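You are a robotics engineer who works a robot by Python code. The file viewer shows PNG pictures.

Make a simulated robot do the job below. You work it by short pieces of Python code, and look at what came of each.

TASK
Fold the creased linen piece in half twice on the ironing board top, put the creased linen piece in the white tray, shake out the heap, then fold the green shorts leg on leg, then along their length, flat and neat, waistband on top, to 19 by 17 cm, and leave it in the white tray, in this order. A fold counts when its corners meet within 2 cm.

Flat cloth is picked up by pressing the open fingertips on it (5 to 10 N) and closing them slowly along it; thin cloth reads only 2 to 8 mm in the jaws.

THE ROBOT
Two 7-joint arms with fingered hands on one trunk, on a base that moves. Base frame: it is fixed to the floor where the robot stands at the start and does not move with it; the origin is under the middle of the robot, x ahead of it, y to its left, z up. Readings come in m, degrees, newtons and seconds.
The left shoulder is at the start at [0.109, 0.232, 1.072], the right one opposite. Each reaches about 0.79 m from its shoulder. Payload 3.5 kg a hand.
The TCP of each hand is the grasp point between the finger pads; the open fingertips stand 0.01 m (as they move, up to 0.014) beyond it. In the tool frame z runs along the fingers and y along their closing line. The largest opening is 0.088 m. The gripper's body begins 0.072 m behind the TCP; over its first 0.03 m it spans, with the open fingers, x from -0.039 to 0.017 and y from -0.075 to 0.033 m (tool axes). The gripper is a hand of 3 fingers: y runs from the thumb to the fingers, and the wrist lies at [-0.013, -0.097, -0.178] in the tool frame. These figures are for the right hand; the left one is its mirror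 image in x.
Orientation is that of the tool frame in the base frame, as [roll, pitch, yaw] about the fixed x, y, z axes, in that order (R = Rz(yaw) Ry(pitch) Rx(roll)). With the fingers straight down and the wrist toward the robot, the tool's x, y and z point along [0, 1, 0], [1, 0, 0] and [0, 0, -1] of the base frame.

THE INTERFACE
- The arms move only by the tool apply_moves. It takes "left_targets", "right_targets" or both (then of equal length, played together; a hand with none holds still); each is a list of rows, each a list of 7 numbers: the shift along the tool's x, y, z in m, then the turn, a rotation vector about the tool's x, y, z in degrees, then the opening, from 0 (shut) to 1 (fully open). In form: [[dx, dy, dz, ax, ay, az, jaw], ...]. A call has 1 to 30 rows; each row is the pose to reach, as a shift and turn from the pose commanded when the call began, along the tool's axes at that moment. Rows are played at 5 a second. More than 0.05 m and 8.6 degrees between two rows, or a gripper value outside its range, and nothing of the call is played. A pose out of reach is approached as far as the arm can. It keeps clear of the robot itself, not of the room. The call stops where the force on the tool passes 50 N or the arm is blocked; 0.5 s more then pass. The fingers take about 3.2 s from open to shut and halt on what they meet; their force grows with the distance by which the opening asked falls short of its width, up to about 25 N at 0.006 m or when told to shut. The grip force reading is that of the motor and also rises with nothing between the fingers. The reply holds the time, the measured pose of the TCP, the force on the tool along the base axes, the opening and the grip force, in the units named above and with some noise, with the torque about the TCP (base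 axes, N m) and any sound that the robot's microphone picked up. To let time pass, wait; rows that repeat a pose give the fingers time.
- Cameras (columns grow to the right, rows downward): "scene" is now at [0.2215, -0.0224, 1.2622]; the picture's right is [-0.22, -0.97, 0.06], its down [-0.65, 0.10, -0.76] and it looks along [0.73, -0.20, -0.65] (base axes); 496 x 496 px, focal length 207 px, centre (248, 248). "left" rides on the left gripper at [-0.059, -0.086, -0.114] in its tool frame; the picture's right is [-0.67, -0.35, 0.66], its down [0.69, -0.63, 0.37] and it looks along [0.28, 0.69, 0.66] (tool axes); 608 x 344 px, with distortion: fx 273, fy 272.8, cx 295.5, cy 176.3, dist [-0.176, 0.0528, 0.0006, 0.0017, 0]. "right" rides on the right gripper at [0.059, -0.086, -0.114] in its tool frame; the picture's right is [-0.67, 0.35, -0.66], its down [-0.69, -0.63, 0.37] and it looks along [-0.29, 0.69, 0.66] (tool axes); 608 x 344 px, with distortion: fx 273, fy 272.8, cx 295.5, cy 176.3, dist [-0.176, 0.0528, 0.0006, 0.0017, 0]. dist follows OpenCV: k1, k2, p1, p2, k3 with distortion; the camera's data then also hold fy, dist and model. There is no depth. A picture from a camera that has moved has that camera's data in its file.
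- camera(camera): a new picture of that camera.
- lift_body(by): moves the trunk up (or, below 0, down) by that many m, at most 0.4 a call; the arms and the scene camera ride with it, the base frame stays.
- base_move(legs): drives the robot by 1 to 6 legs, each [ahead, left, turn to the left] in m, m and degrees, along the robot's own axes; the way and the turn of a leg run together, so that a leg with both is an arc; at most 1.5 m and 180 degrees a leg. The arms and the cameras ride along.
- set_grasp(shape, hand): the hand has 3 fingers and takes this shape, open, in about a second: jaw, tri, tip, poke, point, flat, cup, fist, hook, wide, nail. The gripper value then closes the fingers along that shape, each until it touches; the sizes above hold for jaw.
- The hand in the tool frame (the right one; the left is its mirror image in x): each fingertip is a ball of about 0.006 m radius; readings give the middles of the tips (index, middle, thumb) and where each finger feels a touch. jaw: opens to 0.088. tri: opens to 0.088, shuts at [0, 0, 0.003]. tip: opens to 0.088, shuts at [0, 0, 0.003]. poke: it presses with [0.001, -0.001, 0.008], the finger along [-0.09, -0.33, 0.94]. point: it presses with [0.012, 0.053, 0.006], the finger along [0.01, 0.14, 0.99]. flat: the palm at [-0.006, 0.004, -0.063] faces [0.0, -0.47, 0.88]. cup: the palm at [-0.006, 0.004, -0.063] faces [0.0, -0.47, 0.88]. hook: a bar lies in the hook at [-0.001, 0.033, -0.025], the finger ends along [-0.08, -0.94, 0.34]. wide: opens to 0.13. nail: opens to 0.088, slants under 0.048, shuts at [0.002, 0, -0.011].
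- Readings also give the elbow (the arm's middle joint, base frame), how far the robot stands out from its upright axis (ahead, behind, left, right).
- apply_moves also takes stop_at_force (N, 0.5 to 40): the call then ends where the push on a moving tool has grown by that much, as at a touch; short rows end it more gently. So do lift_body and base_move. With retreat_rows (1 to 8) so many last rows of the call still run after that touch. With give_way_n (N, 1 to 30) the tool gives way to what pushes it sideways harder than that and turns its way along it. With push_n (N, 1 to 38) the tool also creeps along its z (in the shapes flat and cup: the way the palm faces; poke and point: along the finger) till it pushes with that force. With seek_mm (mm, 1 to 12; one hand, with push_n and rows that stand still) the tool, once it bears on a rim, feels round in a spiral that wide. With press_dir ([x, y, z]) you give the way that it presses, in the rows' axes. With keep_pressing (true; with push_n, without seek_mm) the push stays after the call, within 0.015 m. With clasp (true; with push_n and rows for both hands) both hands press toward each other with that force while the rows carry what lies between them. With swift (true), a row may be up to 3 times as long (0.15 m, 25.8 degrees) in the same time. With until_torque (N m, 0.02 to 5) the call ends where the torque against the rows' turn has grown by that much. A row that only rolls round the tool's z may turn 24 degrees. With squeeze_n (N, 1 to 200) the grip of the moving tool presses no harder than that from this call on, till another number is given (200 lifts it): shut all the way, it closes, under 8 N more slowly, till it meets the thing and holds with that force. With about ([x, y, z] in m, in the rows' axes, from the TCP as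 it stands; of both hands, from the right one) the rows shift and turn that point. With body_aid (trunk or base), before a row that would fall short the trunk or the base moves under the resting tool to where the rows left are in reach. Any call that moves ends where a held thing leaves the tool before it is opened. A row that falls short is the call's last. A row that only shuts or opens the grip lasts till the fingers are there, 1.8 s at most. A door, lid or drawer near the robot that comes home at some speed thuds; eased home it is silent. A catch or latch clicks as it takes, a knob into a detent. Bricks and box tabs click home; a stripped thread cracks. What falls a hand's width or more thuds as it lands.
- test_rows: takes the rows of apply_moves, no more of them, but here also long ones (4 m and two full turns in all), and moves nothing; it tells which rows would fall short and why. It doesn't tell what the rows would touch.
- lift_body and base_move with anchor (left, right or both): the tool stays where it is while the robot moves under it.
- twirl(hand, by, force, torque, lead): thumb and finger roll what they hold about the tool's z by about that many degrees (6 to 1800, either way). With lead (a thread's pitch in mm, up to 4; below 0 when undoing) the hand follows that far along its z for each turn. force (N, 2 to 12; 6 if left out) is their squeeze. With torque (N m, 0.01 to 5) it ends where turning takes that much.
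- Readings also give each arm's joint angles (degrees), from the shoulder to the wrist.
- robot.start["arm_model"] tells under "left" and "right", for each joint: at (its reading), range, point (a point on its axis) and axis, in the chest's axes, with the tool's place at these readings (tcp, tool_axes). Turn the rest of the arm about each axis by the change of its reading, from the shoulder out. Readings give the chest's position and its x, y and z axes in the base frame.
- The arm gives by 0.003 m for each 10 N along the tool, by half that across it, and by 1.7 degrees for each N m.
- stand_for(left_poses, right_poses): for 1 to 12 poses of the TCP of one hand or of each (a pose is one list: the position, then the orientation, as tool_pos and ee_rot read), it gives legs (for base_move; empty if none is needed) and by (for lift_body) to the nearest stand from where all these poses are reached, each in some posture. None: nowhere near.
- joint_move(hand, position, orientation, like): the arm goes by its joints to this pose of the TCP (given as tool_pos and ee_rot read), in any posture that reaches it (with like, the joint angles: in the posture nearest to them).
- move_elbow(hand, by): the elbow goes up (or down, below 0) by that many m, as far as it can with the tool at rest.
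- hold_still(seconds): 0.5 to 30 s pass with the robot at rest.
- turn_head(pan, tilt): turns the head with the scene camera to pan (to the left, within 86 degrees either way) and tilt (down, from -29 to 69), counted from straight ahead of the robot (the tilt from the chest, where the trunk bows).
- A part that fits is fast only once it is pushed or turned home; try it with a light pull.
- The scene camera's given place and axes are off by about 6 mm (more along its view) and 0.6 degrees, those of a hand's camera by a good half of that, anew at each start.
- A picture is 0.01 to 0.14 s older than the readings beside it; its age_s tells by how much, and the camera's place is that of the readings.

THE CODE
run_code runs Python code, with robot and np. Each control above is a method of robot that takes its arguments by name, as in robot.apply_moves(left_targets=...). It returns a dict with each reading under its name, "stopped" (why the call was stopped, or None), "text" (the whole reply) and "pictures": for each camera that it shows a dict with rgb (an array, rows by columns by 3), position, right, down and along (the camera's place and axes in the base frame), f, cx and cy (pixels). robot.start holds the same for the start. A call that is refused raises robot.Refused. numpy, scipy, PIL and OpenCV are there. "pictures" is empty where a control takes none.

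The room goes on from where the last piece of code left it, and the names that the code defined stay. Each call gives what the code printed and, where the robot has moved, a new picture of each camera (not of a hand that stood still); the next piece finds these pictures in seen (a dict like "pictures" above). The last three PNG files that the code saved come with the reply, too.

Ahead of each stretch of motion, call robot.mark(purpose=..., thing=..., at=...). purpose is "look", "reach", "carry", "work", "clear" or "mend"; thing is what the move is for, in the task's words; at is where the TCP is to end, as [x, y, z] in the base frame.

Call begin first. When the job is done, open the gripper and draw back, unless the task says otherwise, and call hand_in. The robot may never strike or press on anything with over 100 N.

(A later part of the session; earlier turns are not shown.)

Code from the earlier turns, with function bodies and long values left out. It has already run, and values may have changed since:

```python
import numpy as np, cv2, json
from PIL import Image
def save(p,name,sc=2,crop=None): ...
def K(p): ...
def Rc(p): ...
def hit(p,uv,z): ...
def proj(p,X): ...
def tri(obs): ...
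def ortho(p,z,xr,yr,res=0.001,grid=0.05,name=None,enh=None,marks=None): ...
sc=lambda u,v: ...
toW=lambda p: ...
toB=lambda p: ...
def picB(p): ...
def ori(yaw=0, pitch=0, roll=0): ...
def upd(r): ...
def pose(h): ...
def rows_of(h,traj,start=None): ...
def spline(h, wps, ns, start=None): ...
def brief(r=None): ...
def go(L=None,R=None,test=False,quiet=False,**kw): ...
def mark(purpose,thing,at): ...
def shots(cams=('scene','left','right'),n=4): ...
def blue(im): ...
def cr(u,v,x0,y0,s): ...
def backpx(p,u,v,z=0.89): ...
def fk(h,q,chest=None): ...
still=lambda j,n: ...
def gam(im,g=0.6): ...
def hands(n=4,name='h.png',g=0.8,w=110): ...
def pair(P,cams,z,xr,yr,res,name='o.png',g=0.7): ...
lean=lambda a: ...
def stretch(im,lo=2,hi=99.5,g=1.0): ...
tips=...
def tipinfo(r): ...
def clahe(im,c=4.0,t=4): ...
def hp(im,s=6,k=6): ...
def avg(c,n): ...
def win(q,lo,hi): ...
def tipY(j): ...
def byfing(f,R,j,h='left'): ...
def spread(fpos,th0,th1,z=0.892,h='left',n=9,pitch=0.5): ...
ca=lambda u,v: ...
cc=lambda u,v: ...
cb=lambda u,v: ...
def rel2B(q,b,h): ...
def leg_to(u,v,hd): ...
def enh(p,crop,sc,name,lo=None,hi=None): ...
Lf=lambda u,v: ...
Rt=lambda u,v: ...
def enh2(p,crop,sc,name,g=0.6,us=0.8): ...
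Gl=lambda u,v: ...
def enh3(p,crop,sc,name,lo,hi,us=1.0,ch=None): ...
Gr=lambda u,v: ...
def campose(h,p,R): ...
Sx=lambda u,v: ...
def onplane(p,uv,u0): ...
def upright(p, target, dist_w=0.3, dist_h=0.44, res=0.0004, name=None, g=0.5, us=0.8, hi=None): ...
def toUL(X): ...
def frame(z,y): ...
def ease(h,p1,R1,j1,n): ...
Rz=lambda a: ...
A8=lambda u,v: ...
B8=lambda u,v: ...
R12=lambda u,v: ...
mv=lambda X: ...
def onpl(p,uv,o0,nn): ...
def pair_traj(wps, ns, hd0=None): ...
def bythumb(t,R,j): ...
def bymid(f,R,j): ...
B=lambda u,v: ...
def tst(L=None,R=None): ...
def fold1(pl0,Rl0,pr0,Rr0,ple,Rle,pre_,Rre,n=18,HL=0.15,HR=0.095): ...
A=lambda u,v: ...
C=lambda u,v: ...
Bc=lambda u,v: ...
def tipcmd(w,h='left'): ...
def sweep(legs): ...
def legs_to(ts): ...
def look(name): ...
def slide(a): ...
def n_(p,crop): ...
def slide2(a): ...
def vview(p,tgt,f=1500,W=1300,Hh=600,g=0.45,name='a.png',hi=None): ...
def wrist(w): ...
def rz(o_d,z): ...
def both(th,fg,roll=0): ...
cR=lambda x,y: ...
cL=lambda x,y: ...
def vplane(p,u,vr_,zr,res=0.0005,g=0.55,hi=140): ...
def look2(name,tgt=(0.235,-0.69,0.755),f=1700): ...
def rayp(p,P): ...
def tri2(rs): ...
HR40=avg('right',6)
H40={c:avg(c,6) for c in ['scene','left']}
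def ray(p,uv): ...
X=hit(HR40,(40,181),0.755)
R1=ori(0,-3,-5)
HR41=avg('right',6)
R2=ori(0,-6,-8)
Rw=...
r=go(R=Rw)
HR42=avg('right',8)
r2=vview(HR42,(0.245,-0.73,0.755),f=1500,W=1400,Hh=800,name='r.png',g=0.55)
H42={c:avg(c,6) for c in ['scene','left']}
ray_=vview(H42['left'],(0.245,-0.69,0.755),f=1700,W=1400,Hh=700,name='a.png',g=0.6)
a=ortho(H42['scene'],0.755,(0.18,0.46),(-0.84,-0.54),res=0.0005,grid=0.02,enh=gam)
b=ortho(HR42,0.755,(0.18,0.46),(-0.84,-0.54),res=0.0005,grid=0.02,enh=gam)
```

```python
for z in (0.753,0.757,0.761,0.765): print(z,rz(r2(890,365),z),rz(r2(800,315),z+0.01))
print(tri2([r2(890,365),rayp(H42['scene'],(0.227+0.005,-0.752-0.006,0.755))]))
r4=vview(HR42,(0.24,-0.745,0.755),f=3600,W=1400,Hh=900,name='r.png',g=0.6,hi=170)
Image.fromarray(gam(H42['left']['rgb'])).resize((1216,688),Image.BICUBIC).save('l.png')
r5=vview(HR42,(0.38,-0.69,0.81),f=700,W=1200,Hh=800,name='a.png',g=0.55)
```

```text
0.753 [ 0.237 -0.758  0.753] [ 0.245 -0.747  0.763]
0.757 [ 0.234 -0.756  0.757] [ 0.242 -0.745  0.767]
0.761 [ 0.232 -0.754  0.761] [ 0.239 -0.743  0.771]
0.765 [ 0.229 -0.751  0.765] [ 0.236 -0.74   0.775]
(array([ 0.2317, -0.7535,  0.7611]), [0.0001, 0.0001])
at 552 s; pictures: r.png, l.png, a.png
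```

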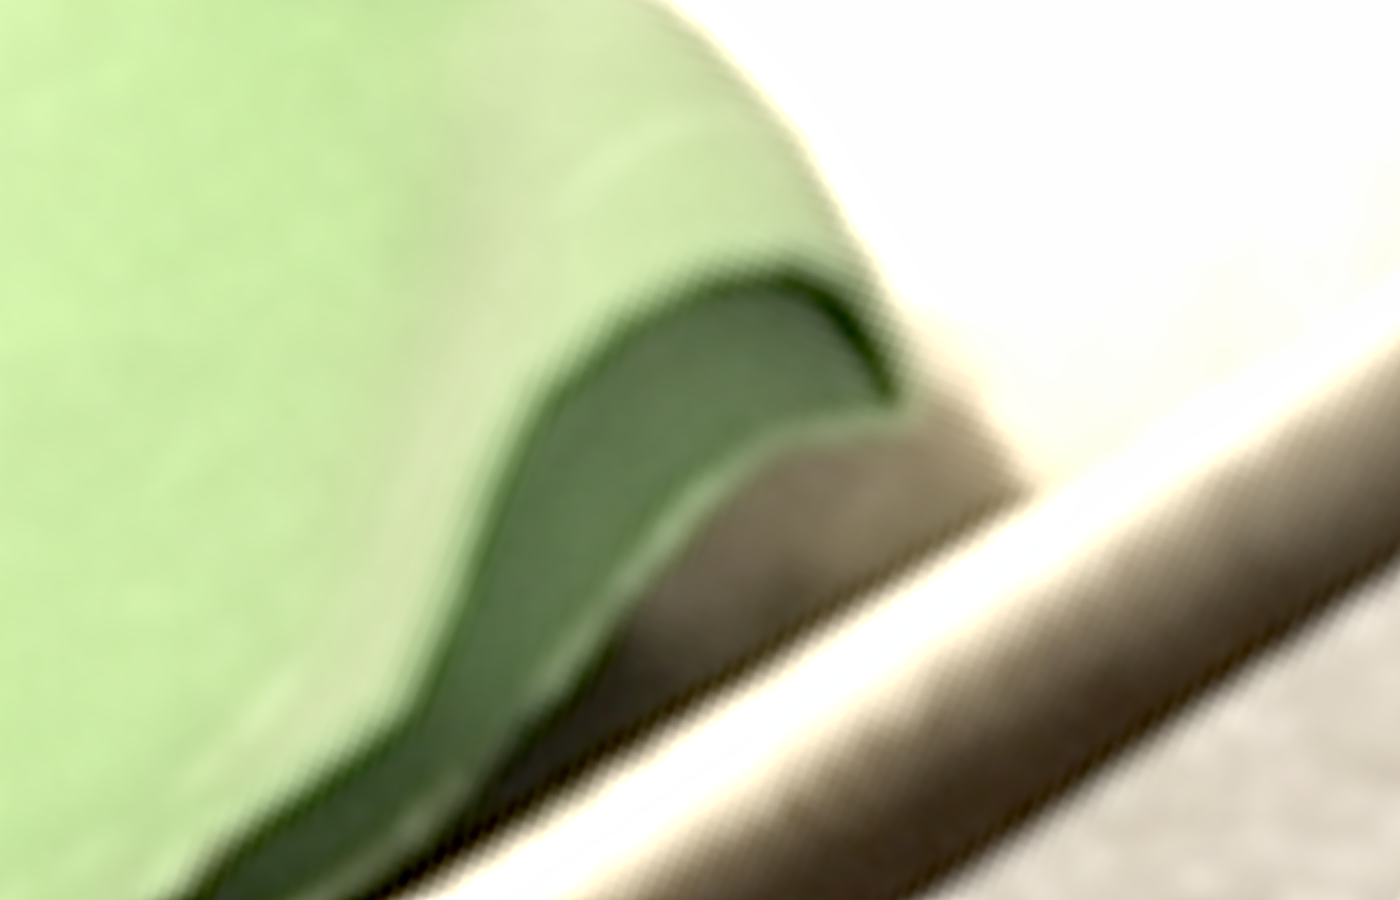

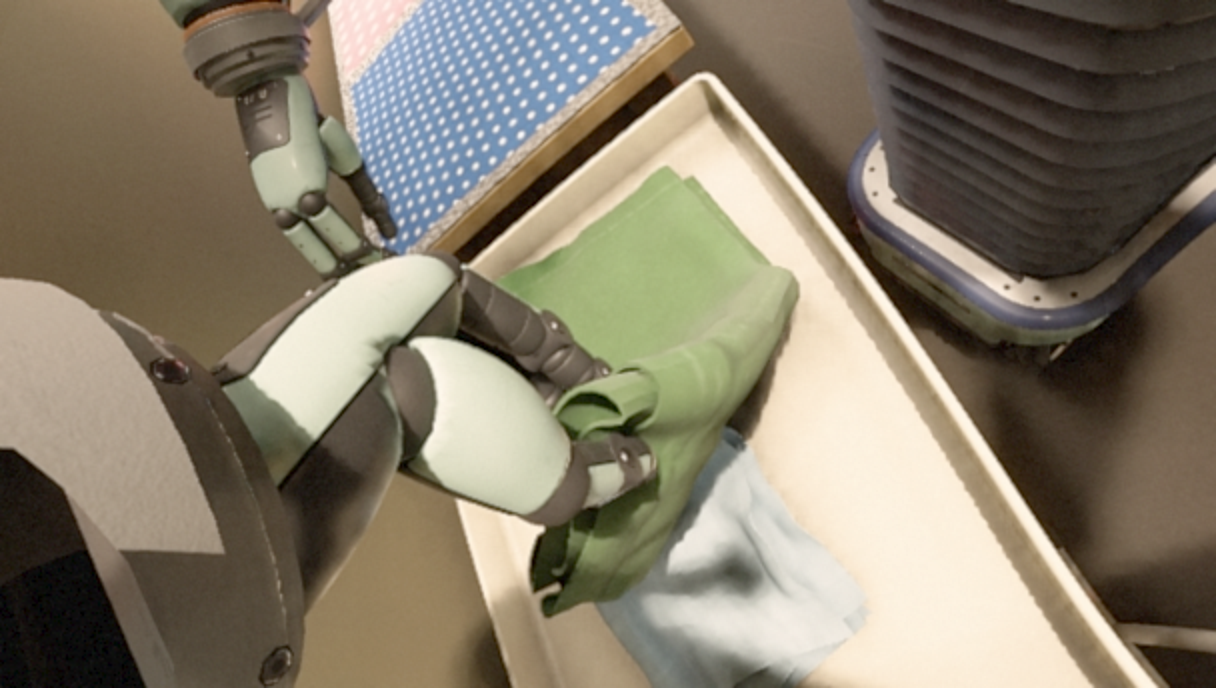

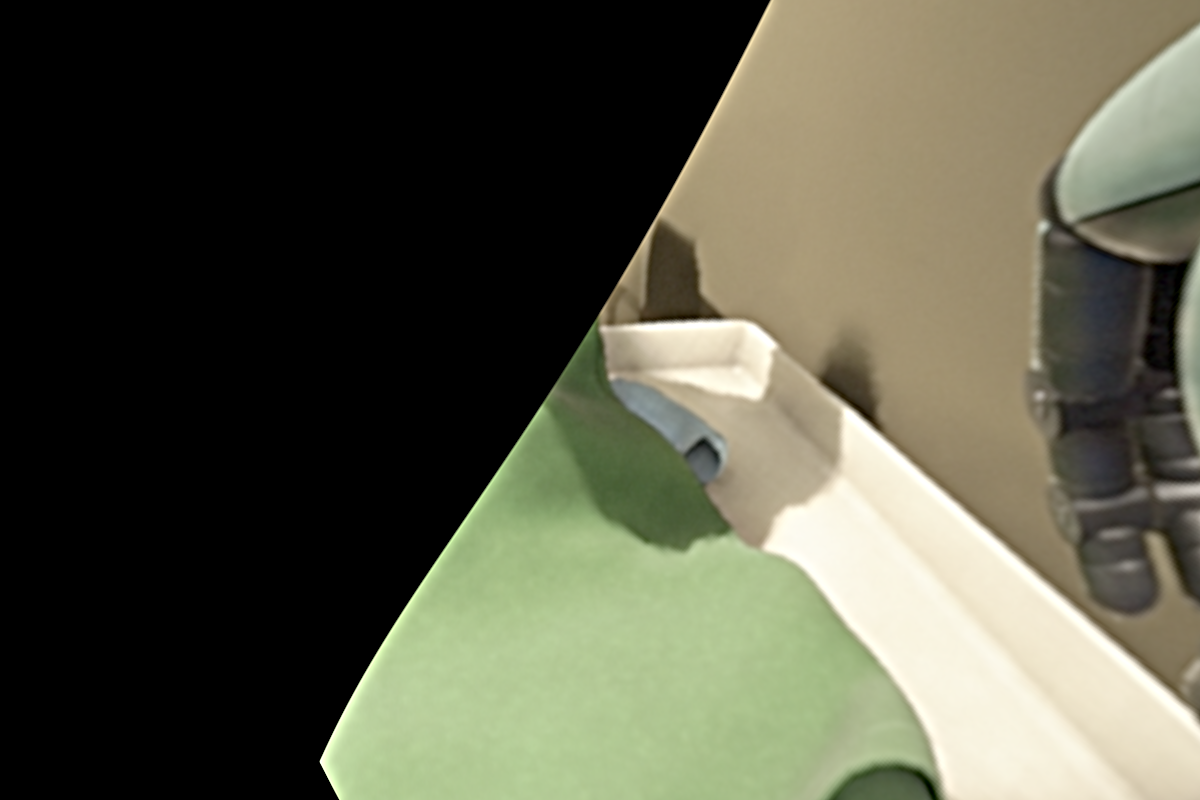

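```python
pL,RL=pose('left')
for uvl in [(272.5,306),(267,295)]:
    X,e=tri([(HR40,np.array((482.5,79))),(H40['left'],np.array(uvl)+np.array((2,0)))]); print(X,e,(RL.T@(X-pL)).round(3))
Image.fromarray(gam(H40['left']['rgb'])[150:344,220:420]).resize((1000,970),Image.BICUBIC).save('l.png')
r3=vview(H42['scene'],(0.40,-0.65,0.85),f=2600,W=1100,Hh=900,name='s.png',g=0.6,hi=200)
r5=vview(HR41,(0.41,-0.70,0.85),f=600,W=1200,Hh=800,name='a.png',g=0.45)
```

```text
[ 0.4419 -0.7095  0.8608] [array([-5.7, -3.3]), array([-6.4,  0.3])] [ 0.074 -0.006  0.035]
[ 0.4338 -0.7076  0.8622] [array([-3.6, -2. ]), array([-3.9,  0.2])] [0.07  0.001 0.032]
at 552 s; pictures: l.png, s.png, a.png
```

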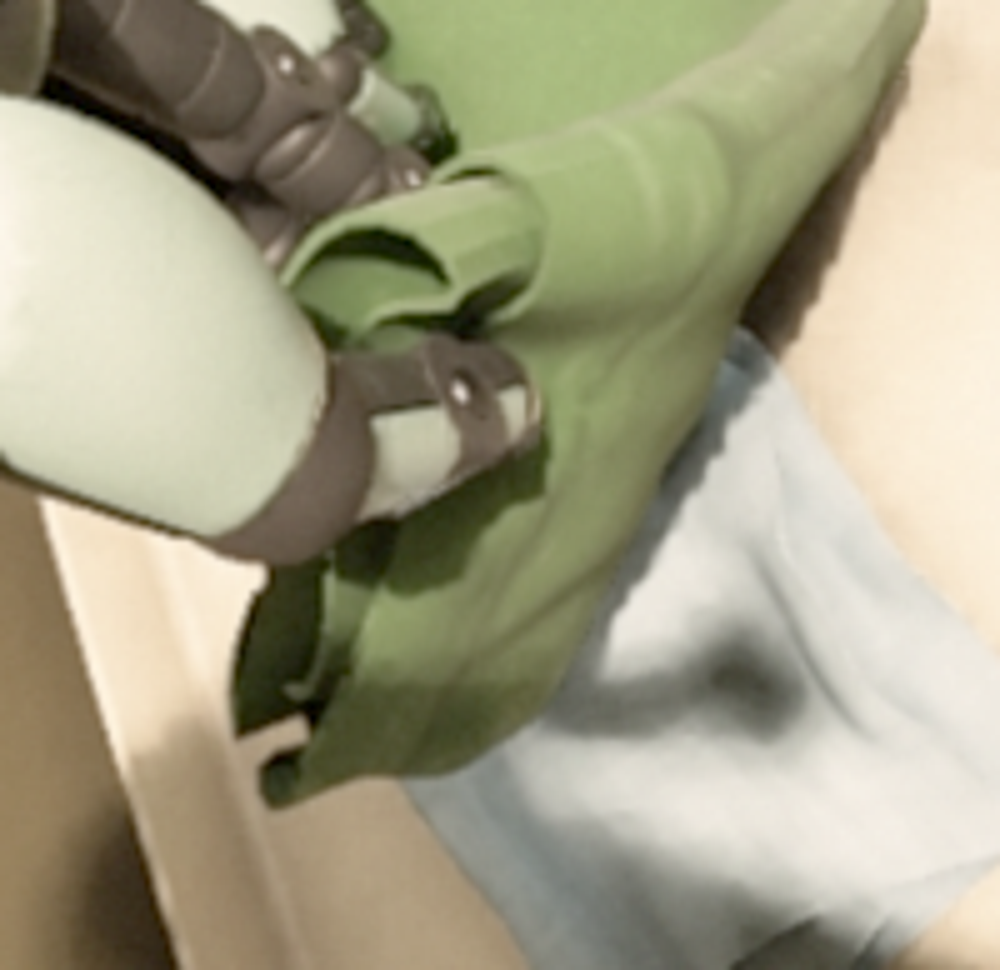

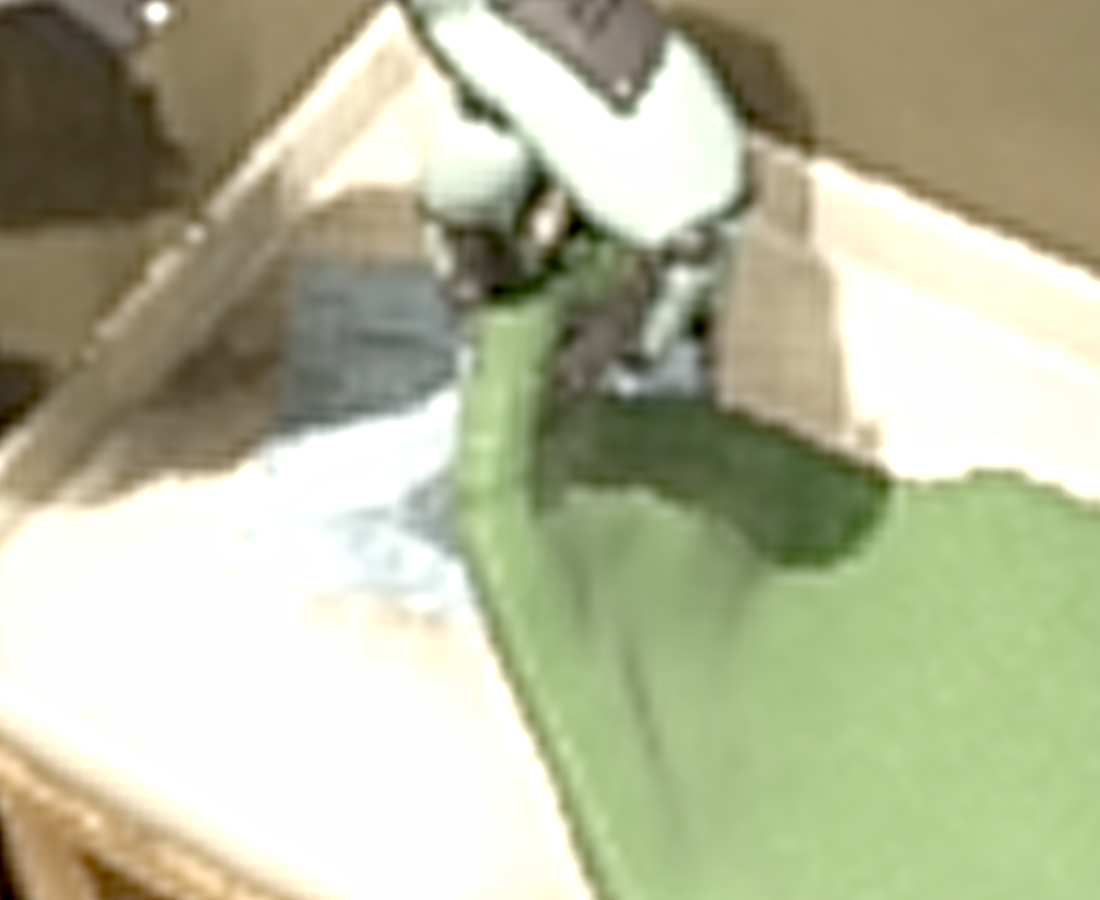

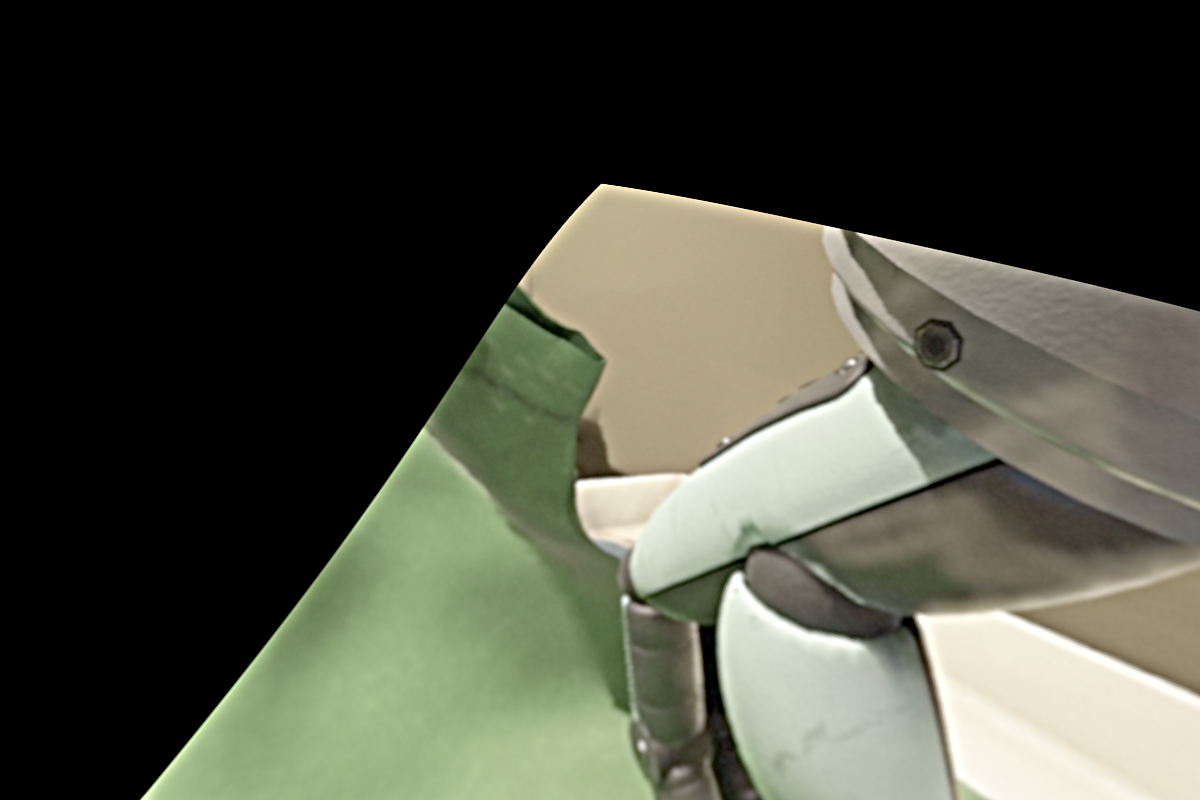

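```python
L=spline('left',[((0.378,-0.629,0.886),ori(-174,-20,8),0.0),((0.322,-0.621,0.853),ori(-180,-26,15),0.0),((0.284,-0.618,0.812),ori(-182,-26,15),0.0)],[4,6,6])
pr=np.array((0.10,-0.745,0.90)); Rr=ori(-8,10,-10)
Rw=spline('right',[(pr,Rr,0.3),(pr,Rr,0.3)],[8,8])
q=campose('right',pr,Rr); print(q['position'],proj(q,[(0.25,-0.58,0.77),(0.25,-0.70,0.77),(0.38,-0.74,0.76),(0.38,-0.58,0.76)]).round())
print(tst(L,Rw)); print(wrist(L[-1]))
Lf=L+[(np.array((0.270,-0.618,0.775)),ori(-182,-22,10),0.0)]
print(tst(Lf))
```

```text
[ 0.00942862 -0.65360591  0.98553914] [[110.  40.]
 [192. 125.]
 [241. 102.]
 [168.  16.]]
every row is in reach | 
[ 0.29550009 -0.58486841  1.0120801 ]
every row is in reach |
at 552 s; pictures: scene
```

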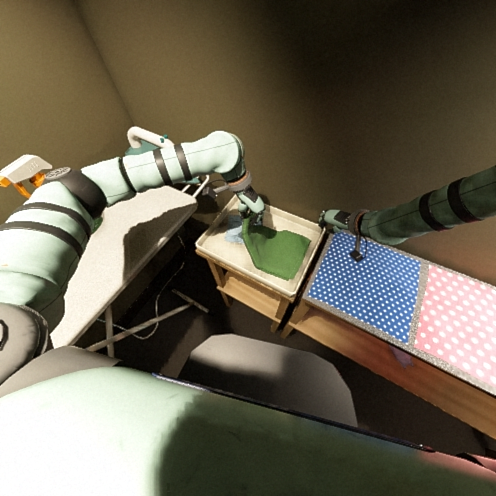

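```python
mark('work','green shorts',(0.284,-0.618,0.812))
r=go(L,Rw); print('leant' in r['text'])
def look3(name,tgt=(0.28,-0.665,0.775)):
    H={c:avg(c,6) for c in ['scene','left','right']}
    globals()[name]=H
    rr=vview(H['right'],tgt,f=1500,W=1300,Hh=750,name='r.png',g=0.55)
    a=ortho(H['scene'],0.758,(0.18,0.46),(-0.84,-0.54),res=0.0005,grid=0.02,enh=gam)
    b=ortho(H['left'],0.758,(0.18,0.46),(-0.84,-0.54),res=0.0005,grid=0.02,enh=gam)
    save(np.hstack([a,b]),'o.png',1)
    Image.fromarray(gam(H['left']['rgb'])).resize((1216,688),Image.BICUBIC).save('l.png')
    return rr
rr=look3('H43')
```

```text
t 555.7 stopped None
left [ 0.2841 -0.6178  0.8121] ypr [178.1 -25.9  15.2] F [ 1.  -1.1  1.2] gap 0.0065 gf 12.8 elb [ 0.542 -0.434  1.045] q [66.6, 28.9, -73.3, 99.3, 82.7, -83.2, -10.3]
right [ 0.0999 -0.7448  0.9001] ypr [ -8.2  10.4 -10.1] F [ 0.  -0.8 -2. ] gap 0.0252 gf 0.1 elb [-0.224 -0.589  1.23 ] q [92.0, 77.8, -111.8, 111.3, 118.4, -6.7, -41.0]
False
at 556 s; pictures: scene, right, left, r.png, o.png, l.png
```

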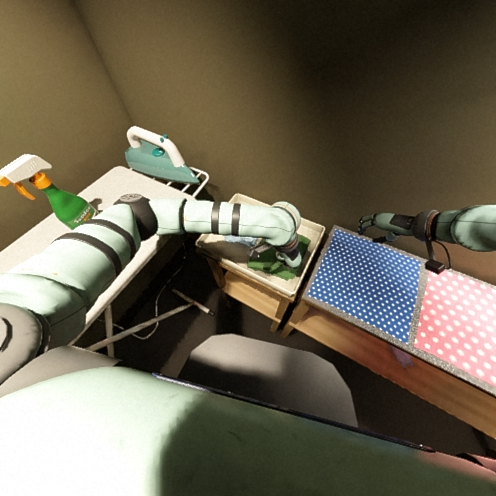

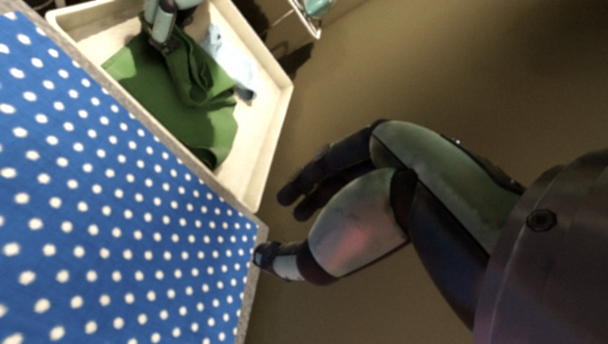

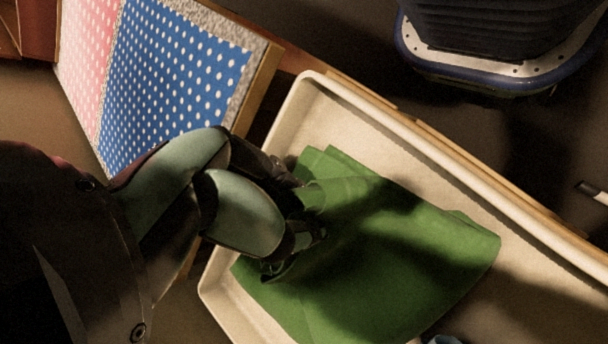

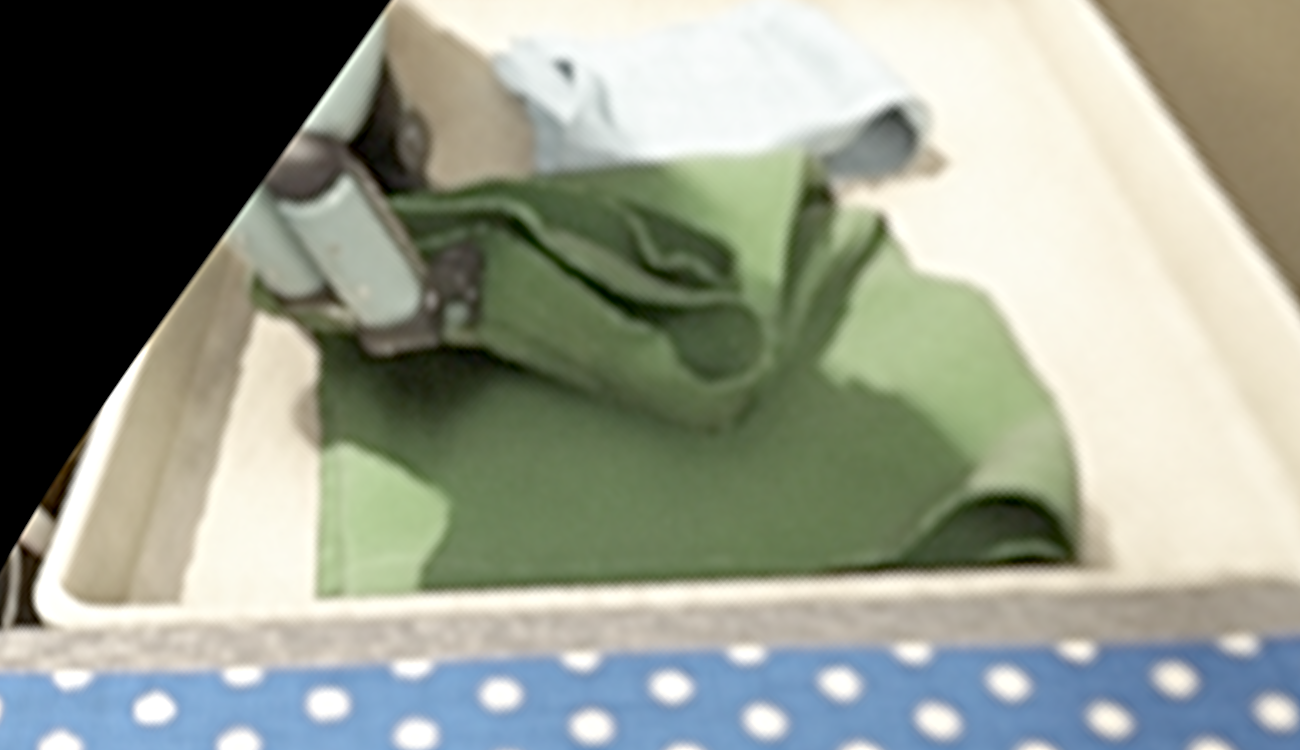

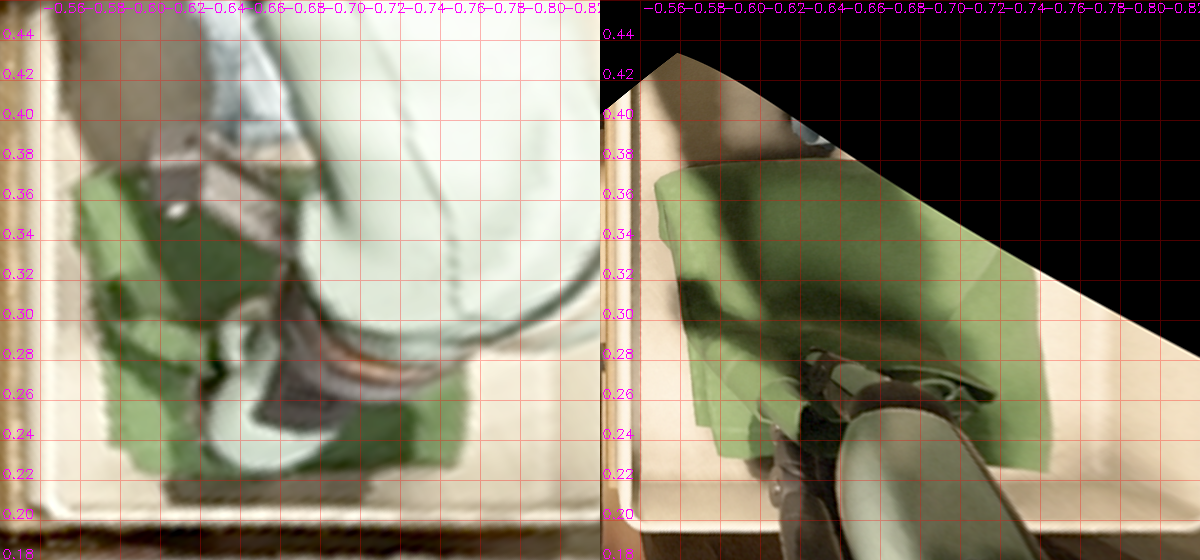

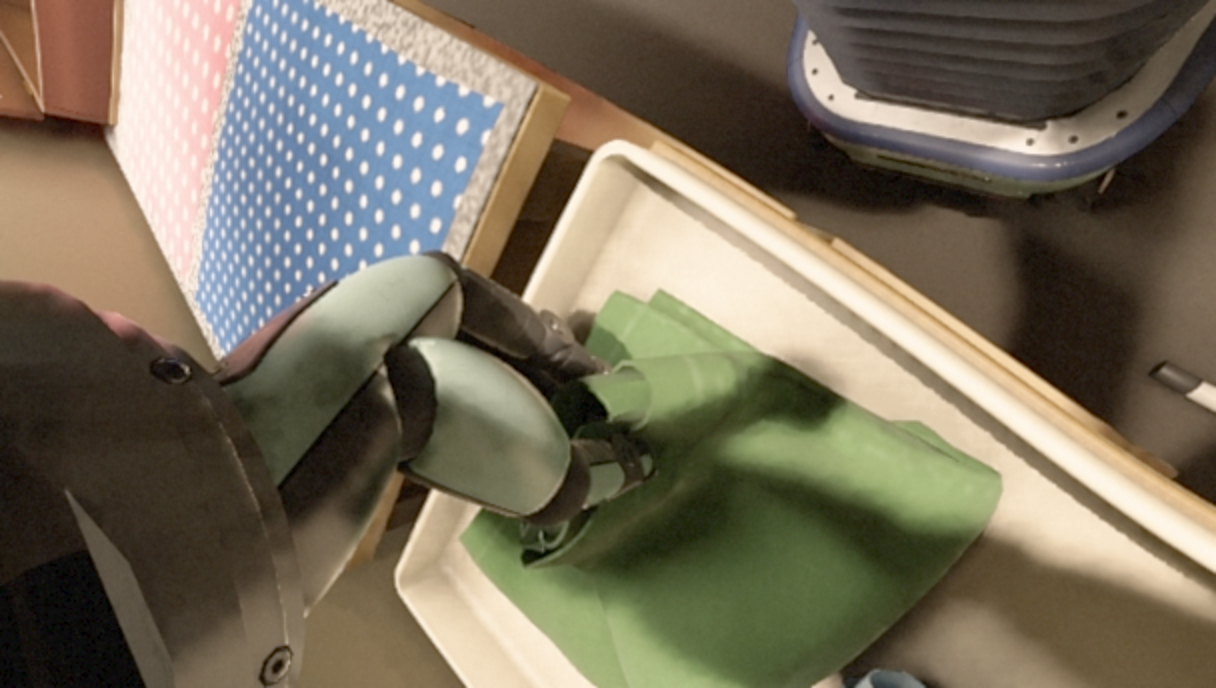

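```python
def rv(o_d,v): o,d=o_d; return np.round(o+d*(v-o[1])/d[1],3)
pL,RL=pose('left')
print(np.round(tips('left'),3))
for nm,pr_,pl_ in [('PIP idx',(268,200),(440,252)),('DIP idx',(270,300),(552,312)),('band far',(745,410),(528,565)),('band far2',(765,345),(522,530))]:
    X,e=tri2([rr(*pr_),rayp(H43['left'],hit(H43['left'],(pl_[0]/2,pl_[1]/2),0.76))]); print(nm,X,e,(RL.T@(X-pL)).round(3))
r3=vview(H43['scene'],(0.27,-0.63,0.82),f=2600,W=1100,Hh=900,name='s.png',g=0.6,hi=200)
```

```text
[[ 0.278 -0.614  0.805]
 [ 0.277 -0.626  0.809]
 [ 0.291 -0.616  0.814]]
PIP idx [ 0.2337 -0.5914  0.8485] [0.0061, 0.0061] [-0.009  0.03  -0.06 ]
DIP idx [ 0.2503 -0.5913  0.8193] [0.001, 0.001] [-0.019  0.028 -0.028]
band far [ 0.2705 -0.6925  0.7821] [0.0107, 0.0107] [0.067 0.023 0.041]
band far2 [ 0.2662 -0.688   0.7916] [0.0016, 0.0016] [0.065 0.023 0.03 ]
at 556 s; pictures: s.png
```

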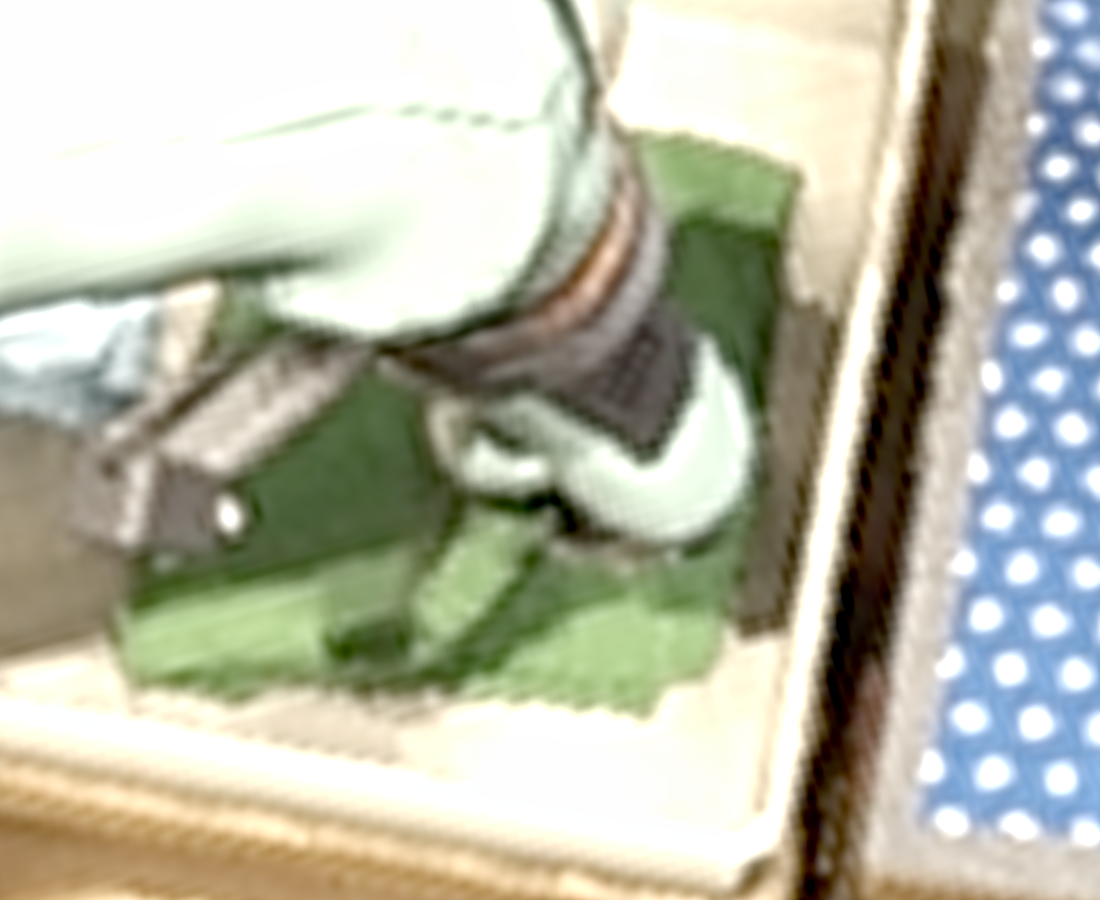

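```python
L=ease('left',(0.272,-0.620,0.782),ori(-182,-24,15),0.0,5)
mark('work','green shorts',(0.272,-0.620,0.782))
r=go(L); print('leant' in r['text'])
rr=look3('H44')
```

```text
t 557.2 stopped None
left [ 0.2724 -0.6204  0.7814] ypr [177.7 -24.5  14.9] F [-0.2 -1.3 -1. ] gap 0.0065 gf 13.2 elb [ 0.528 -0.43   1.025] q [63.7, 25.8, -74.0, 94.3, 79.0, -79.0, -14.2]
right [ 0.1002 -0.7445  0.9002] ypr [ -8.2  10.3 -10.1] F [-0.5 -1.  -1.8] gap 0.0252 gf 0.1 elb [-0.224 -0.589  1.231] q [92.3, 77.7, -112.1, 111.4, 118.3, -6.6, -40.8]
False
at 557 s; pictures: scene, left, r.png, o.png, l.png
```

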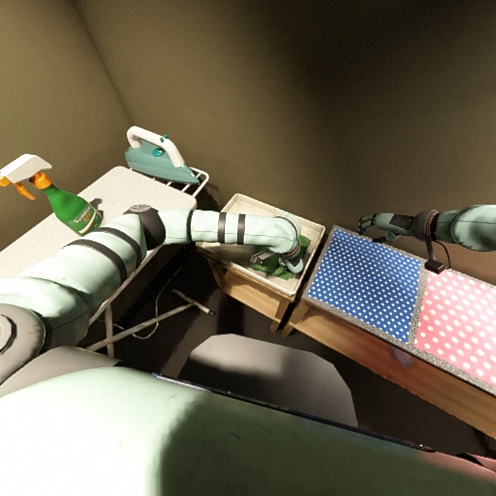

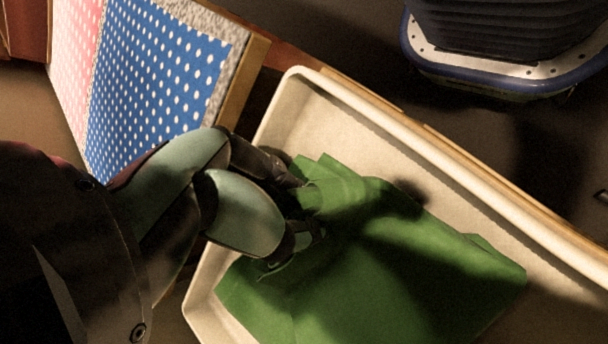

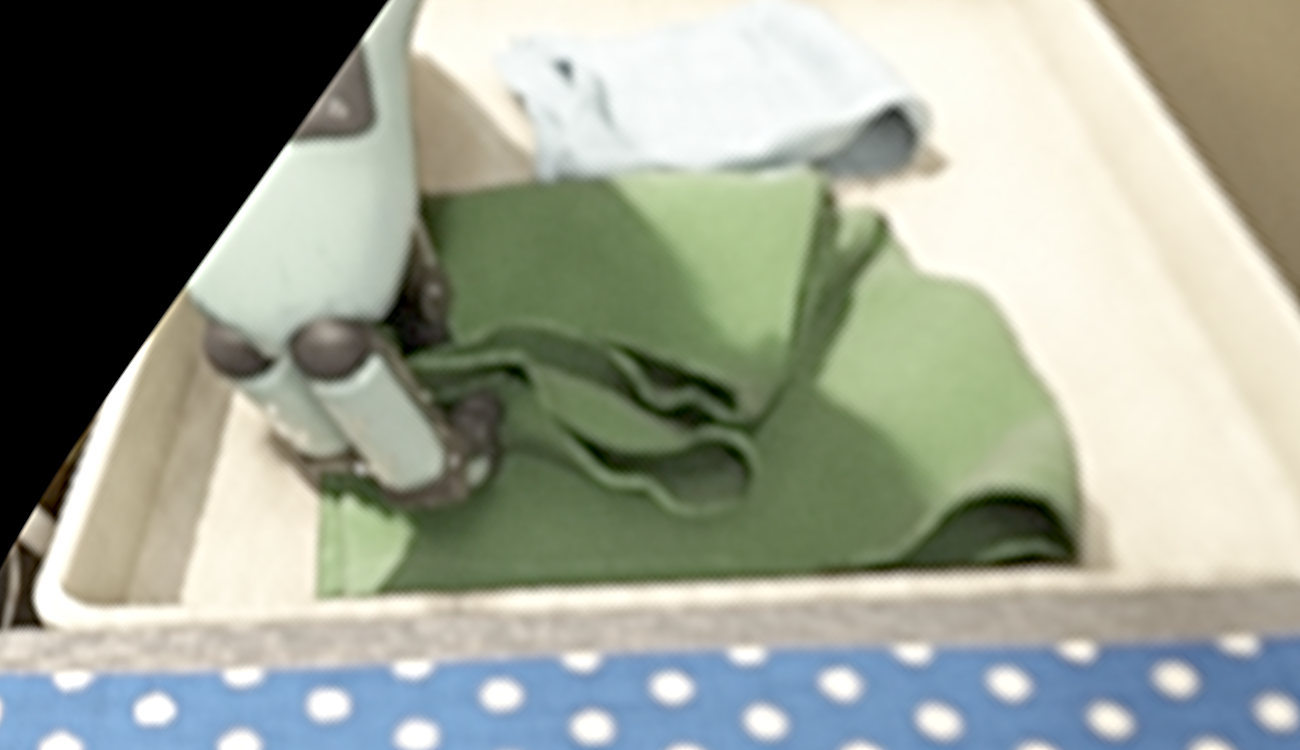

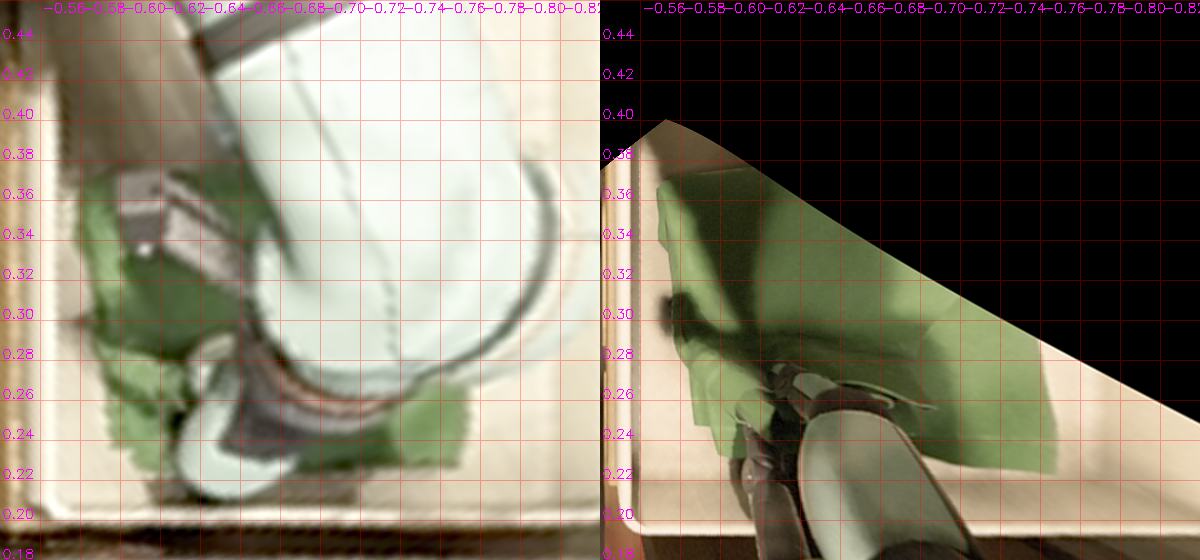

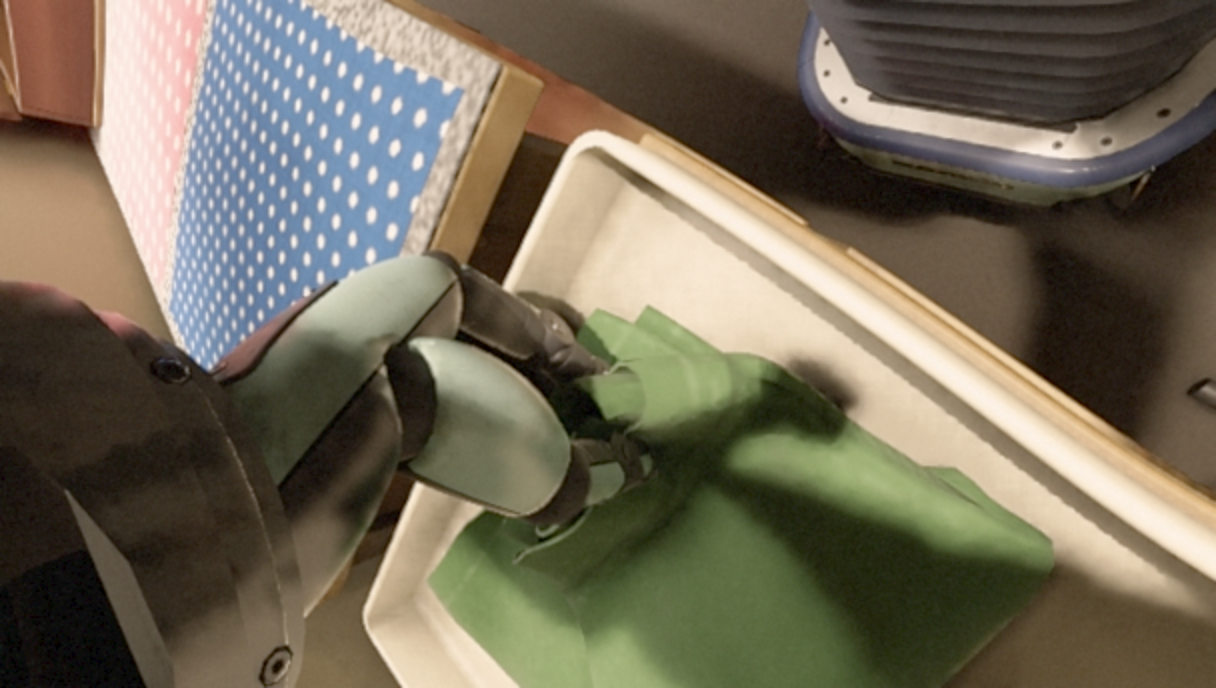

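```python
th=tips('left')[2]; print(th)
L=[]
for i in range(1,9):
    s=i/8; R=ori(-182,-24.4+12*s,15-7*s); j=0.075+(0.47-0.075)*s
    L.append(bythumb(th+np.array([0,0,0.002*s]),R,j))
L.append(L[-1])
for w in (L[0],L[-1]): print(w[0].round(4),(w[0]+w[1]@np.array([0,tipY(w[2]),0.003])).round(4),(w[0]+w[1]@np.array([0,0.044,-0.026])).round(4))
mark('clear','green shorts',L[-1][0])
r=go(L,stop_at_force=12); print('leant' in r['text'], np.round(tips('left'),3))
rr=look3('H45')
```

```text
[ 0.27910999 -0.61909722  0.78293851]
[ 0.2673 -0.6181  0.7808] [ 0.2575 -0.6185  0.7735] [ 0.2172 -0.61    0.7869]
[ 0.2525 -0.6178  0.7816] [ 0.2271 -0.6173  0.773 ] [ 0.2042 -0.6125  0.7973]
t 559.5 stopped None
left [ 0.2527 -0.6173  0.7826] ypr [177.9 -12.2   8.1] F [ 2.9 -2.1  1.7] gap 0.0405 gf 0.0 elb [ 0.53  -0.422  1.015] q [60.9, 25.7, -68.9, 89.9, 89.5, -73.0, -22.7]
right [ 0.1005 -0.7443  0.9002] ypr [ -8.2  10.3 -10.1] F [-0.4 -0.9 -1.8] gap 0.0252 gf 0.0 elb [-0.224 -0.589  1.231] q [92.3, 77.7, -112.1, 111.4, 118.3, -6.6, -40.9]
False [[ 0.227 -0.612  0.774]
 [ 0.228 -0.626  0.776]
 [ 0.279 -0.618  0.786]]
at 560 s; pictures: scene, left, r.png, o.png, l.png
```

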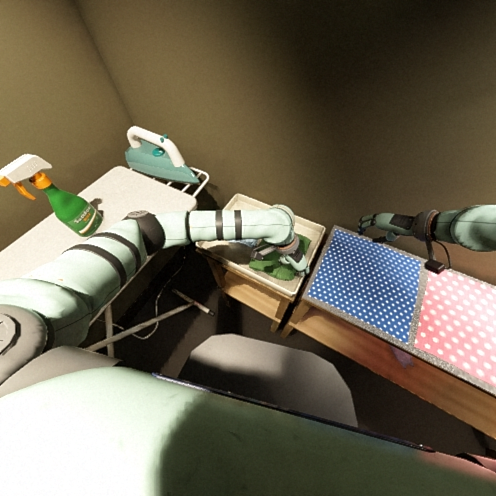

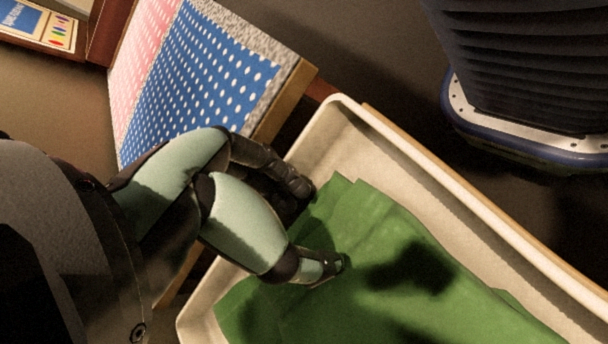

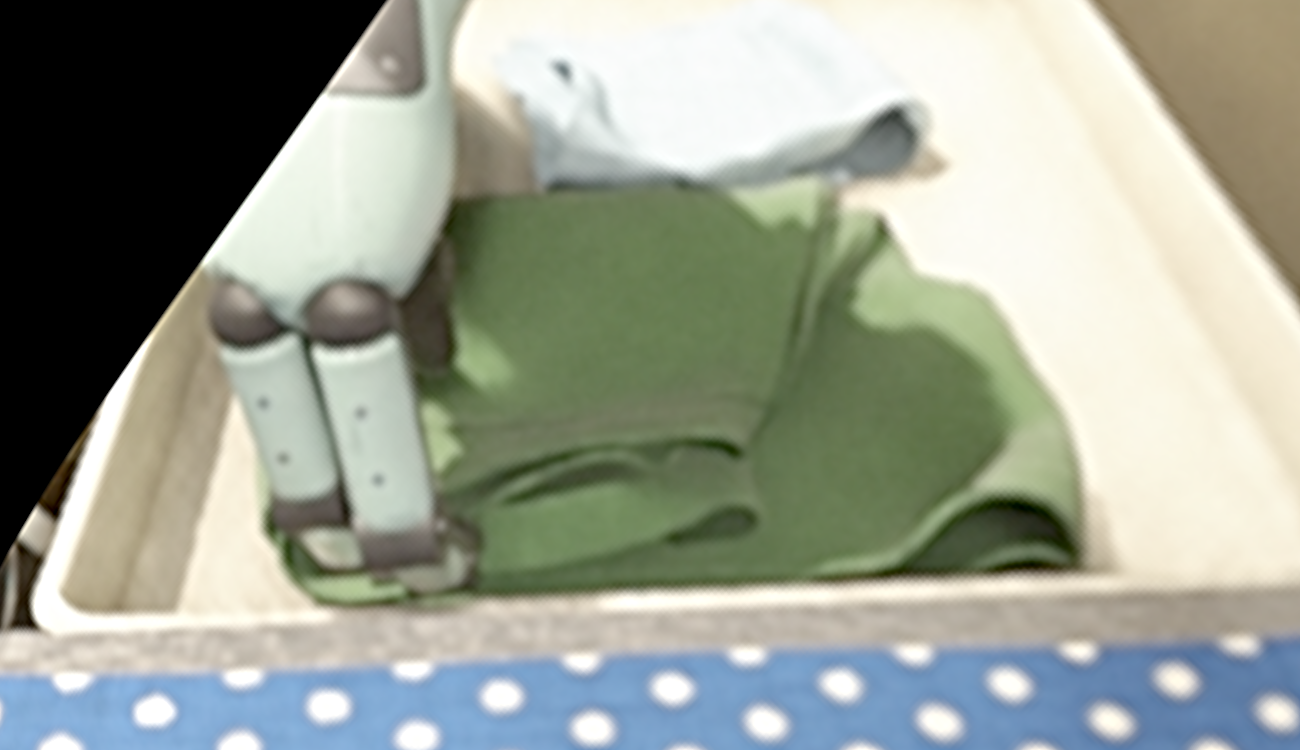

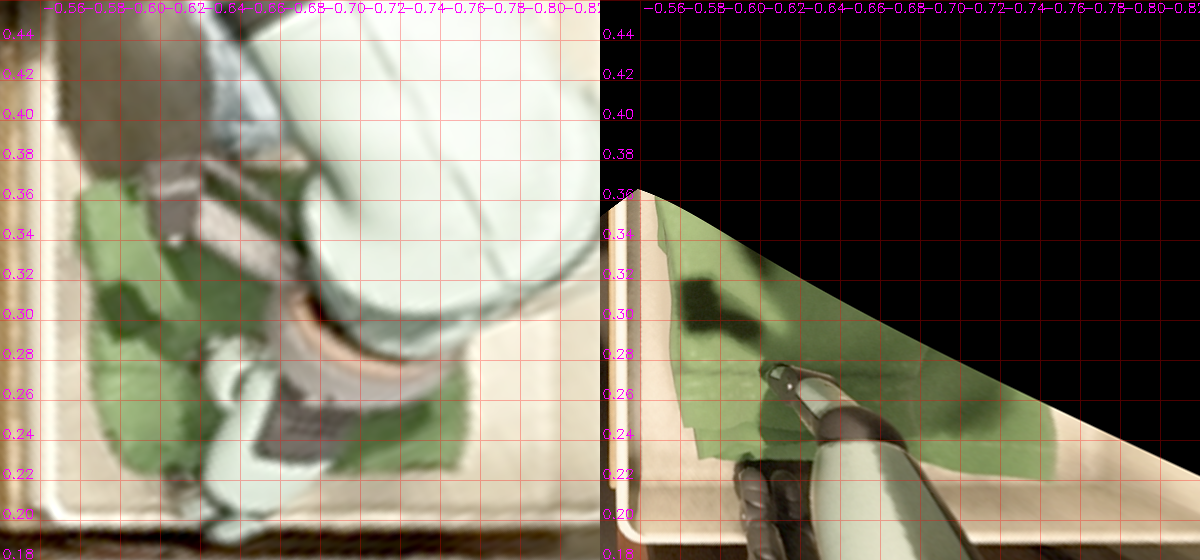

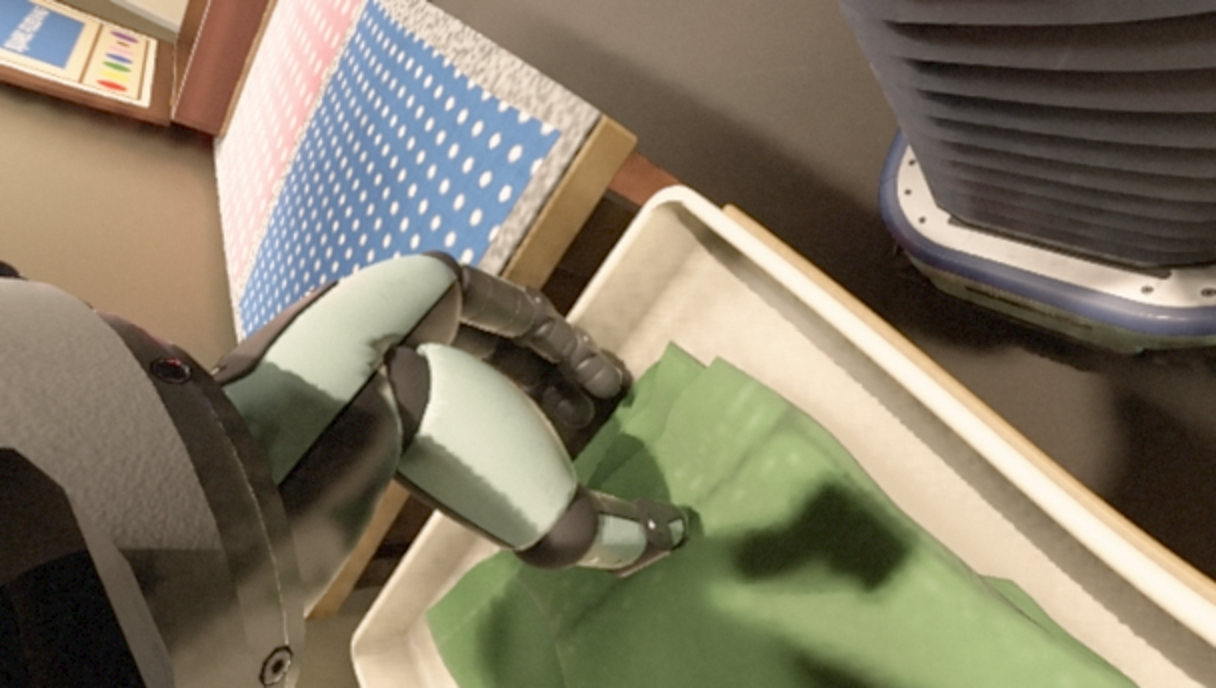

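```python
L=spline('left',[((0.2527,-0.617,0.812),ori(-182,-12,8),0.5),((0.30,-0.63,0.885),ori(-178,-13,5),0.6),((0.40,-0.66,0.93),ori(-170,-18,0),0.7)],[3,4,6])
print(tst(L),wrist(L[-1]))
mark('clear','green shorts',L[-1][0])
r=go(L); print('leant' in r['text'])
rr=look3('H46')
enh2(H46['scene'],(190,180,330,300),8,'l.png',0.55,1.0)
```

```text
every row is in reach |  [ 0.43893901 -0.66633455  1.12926271]
t 563.1 stopped None
left [ 0.4    -0.6596  0.9295] ypr [-169.9  -18.    -0.3] F [ 0.2 -3.  -0.5] gap 0.0595 gf 0.1 elb [ 0.599 -0.423  1.13 ] q [76.9, 44.4, -63.8, 87.7, 120.6, -91.7, -14.3]
right [ 0.1004 -0.7444  0.9002] ypr [ -8.2  10.3 -10.1] F [-0.9 -1.  -1.9] gap 0.0252 gf 0.1 elb [-0.224 -0.589  1.231] q [92.3, 77.8, -112.2, 111.4, 118.2, -6.5, -40.8]
False
at 563 s; pictures: scene, left, r.png, o.png, l.png
```

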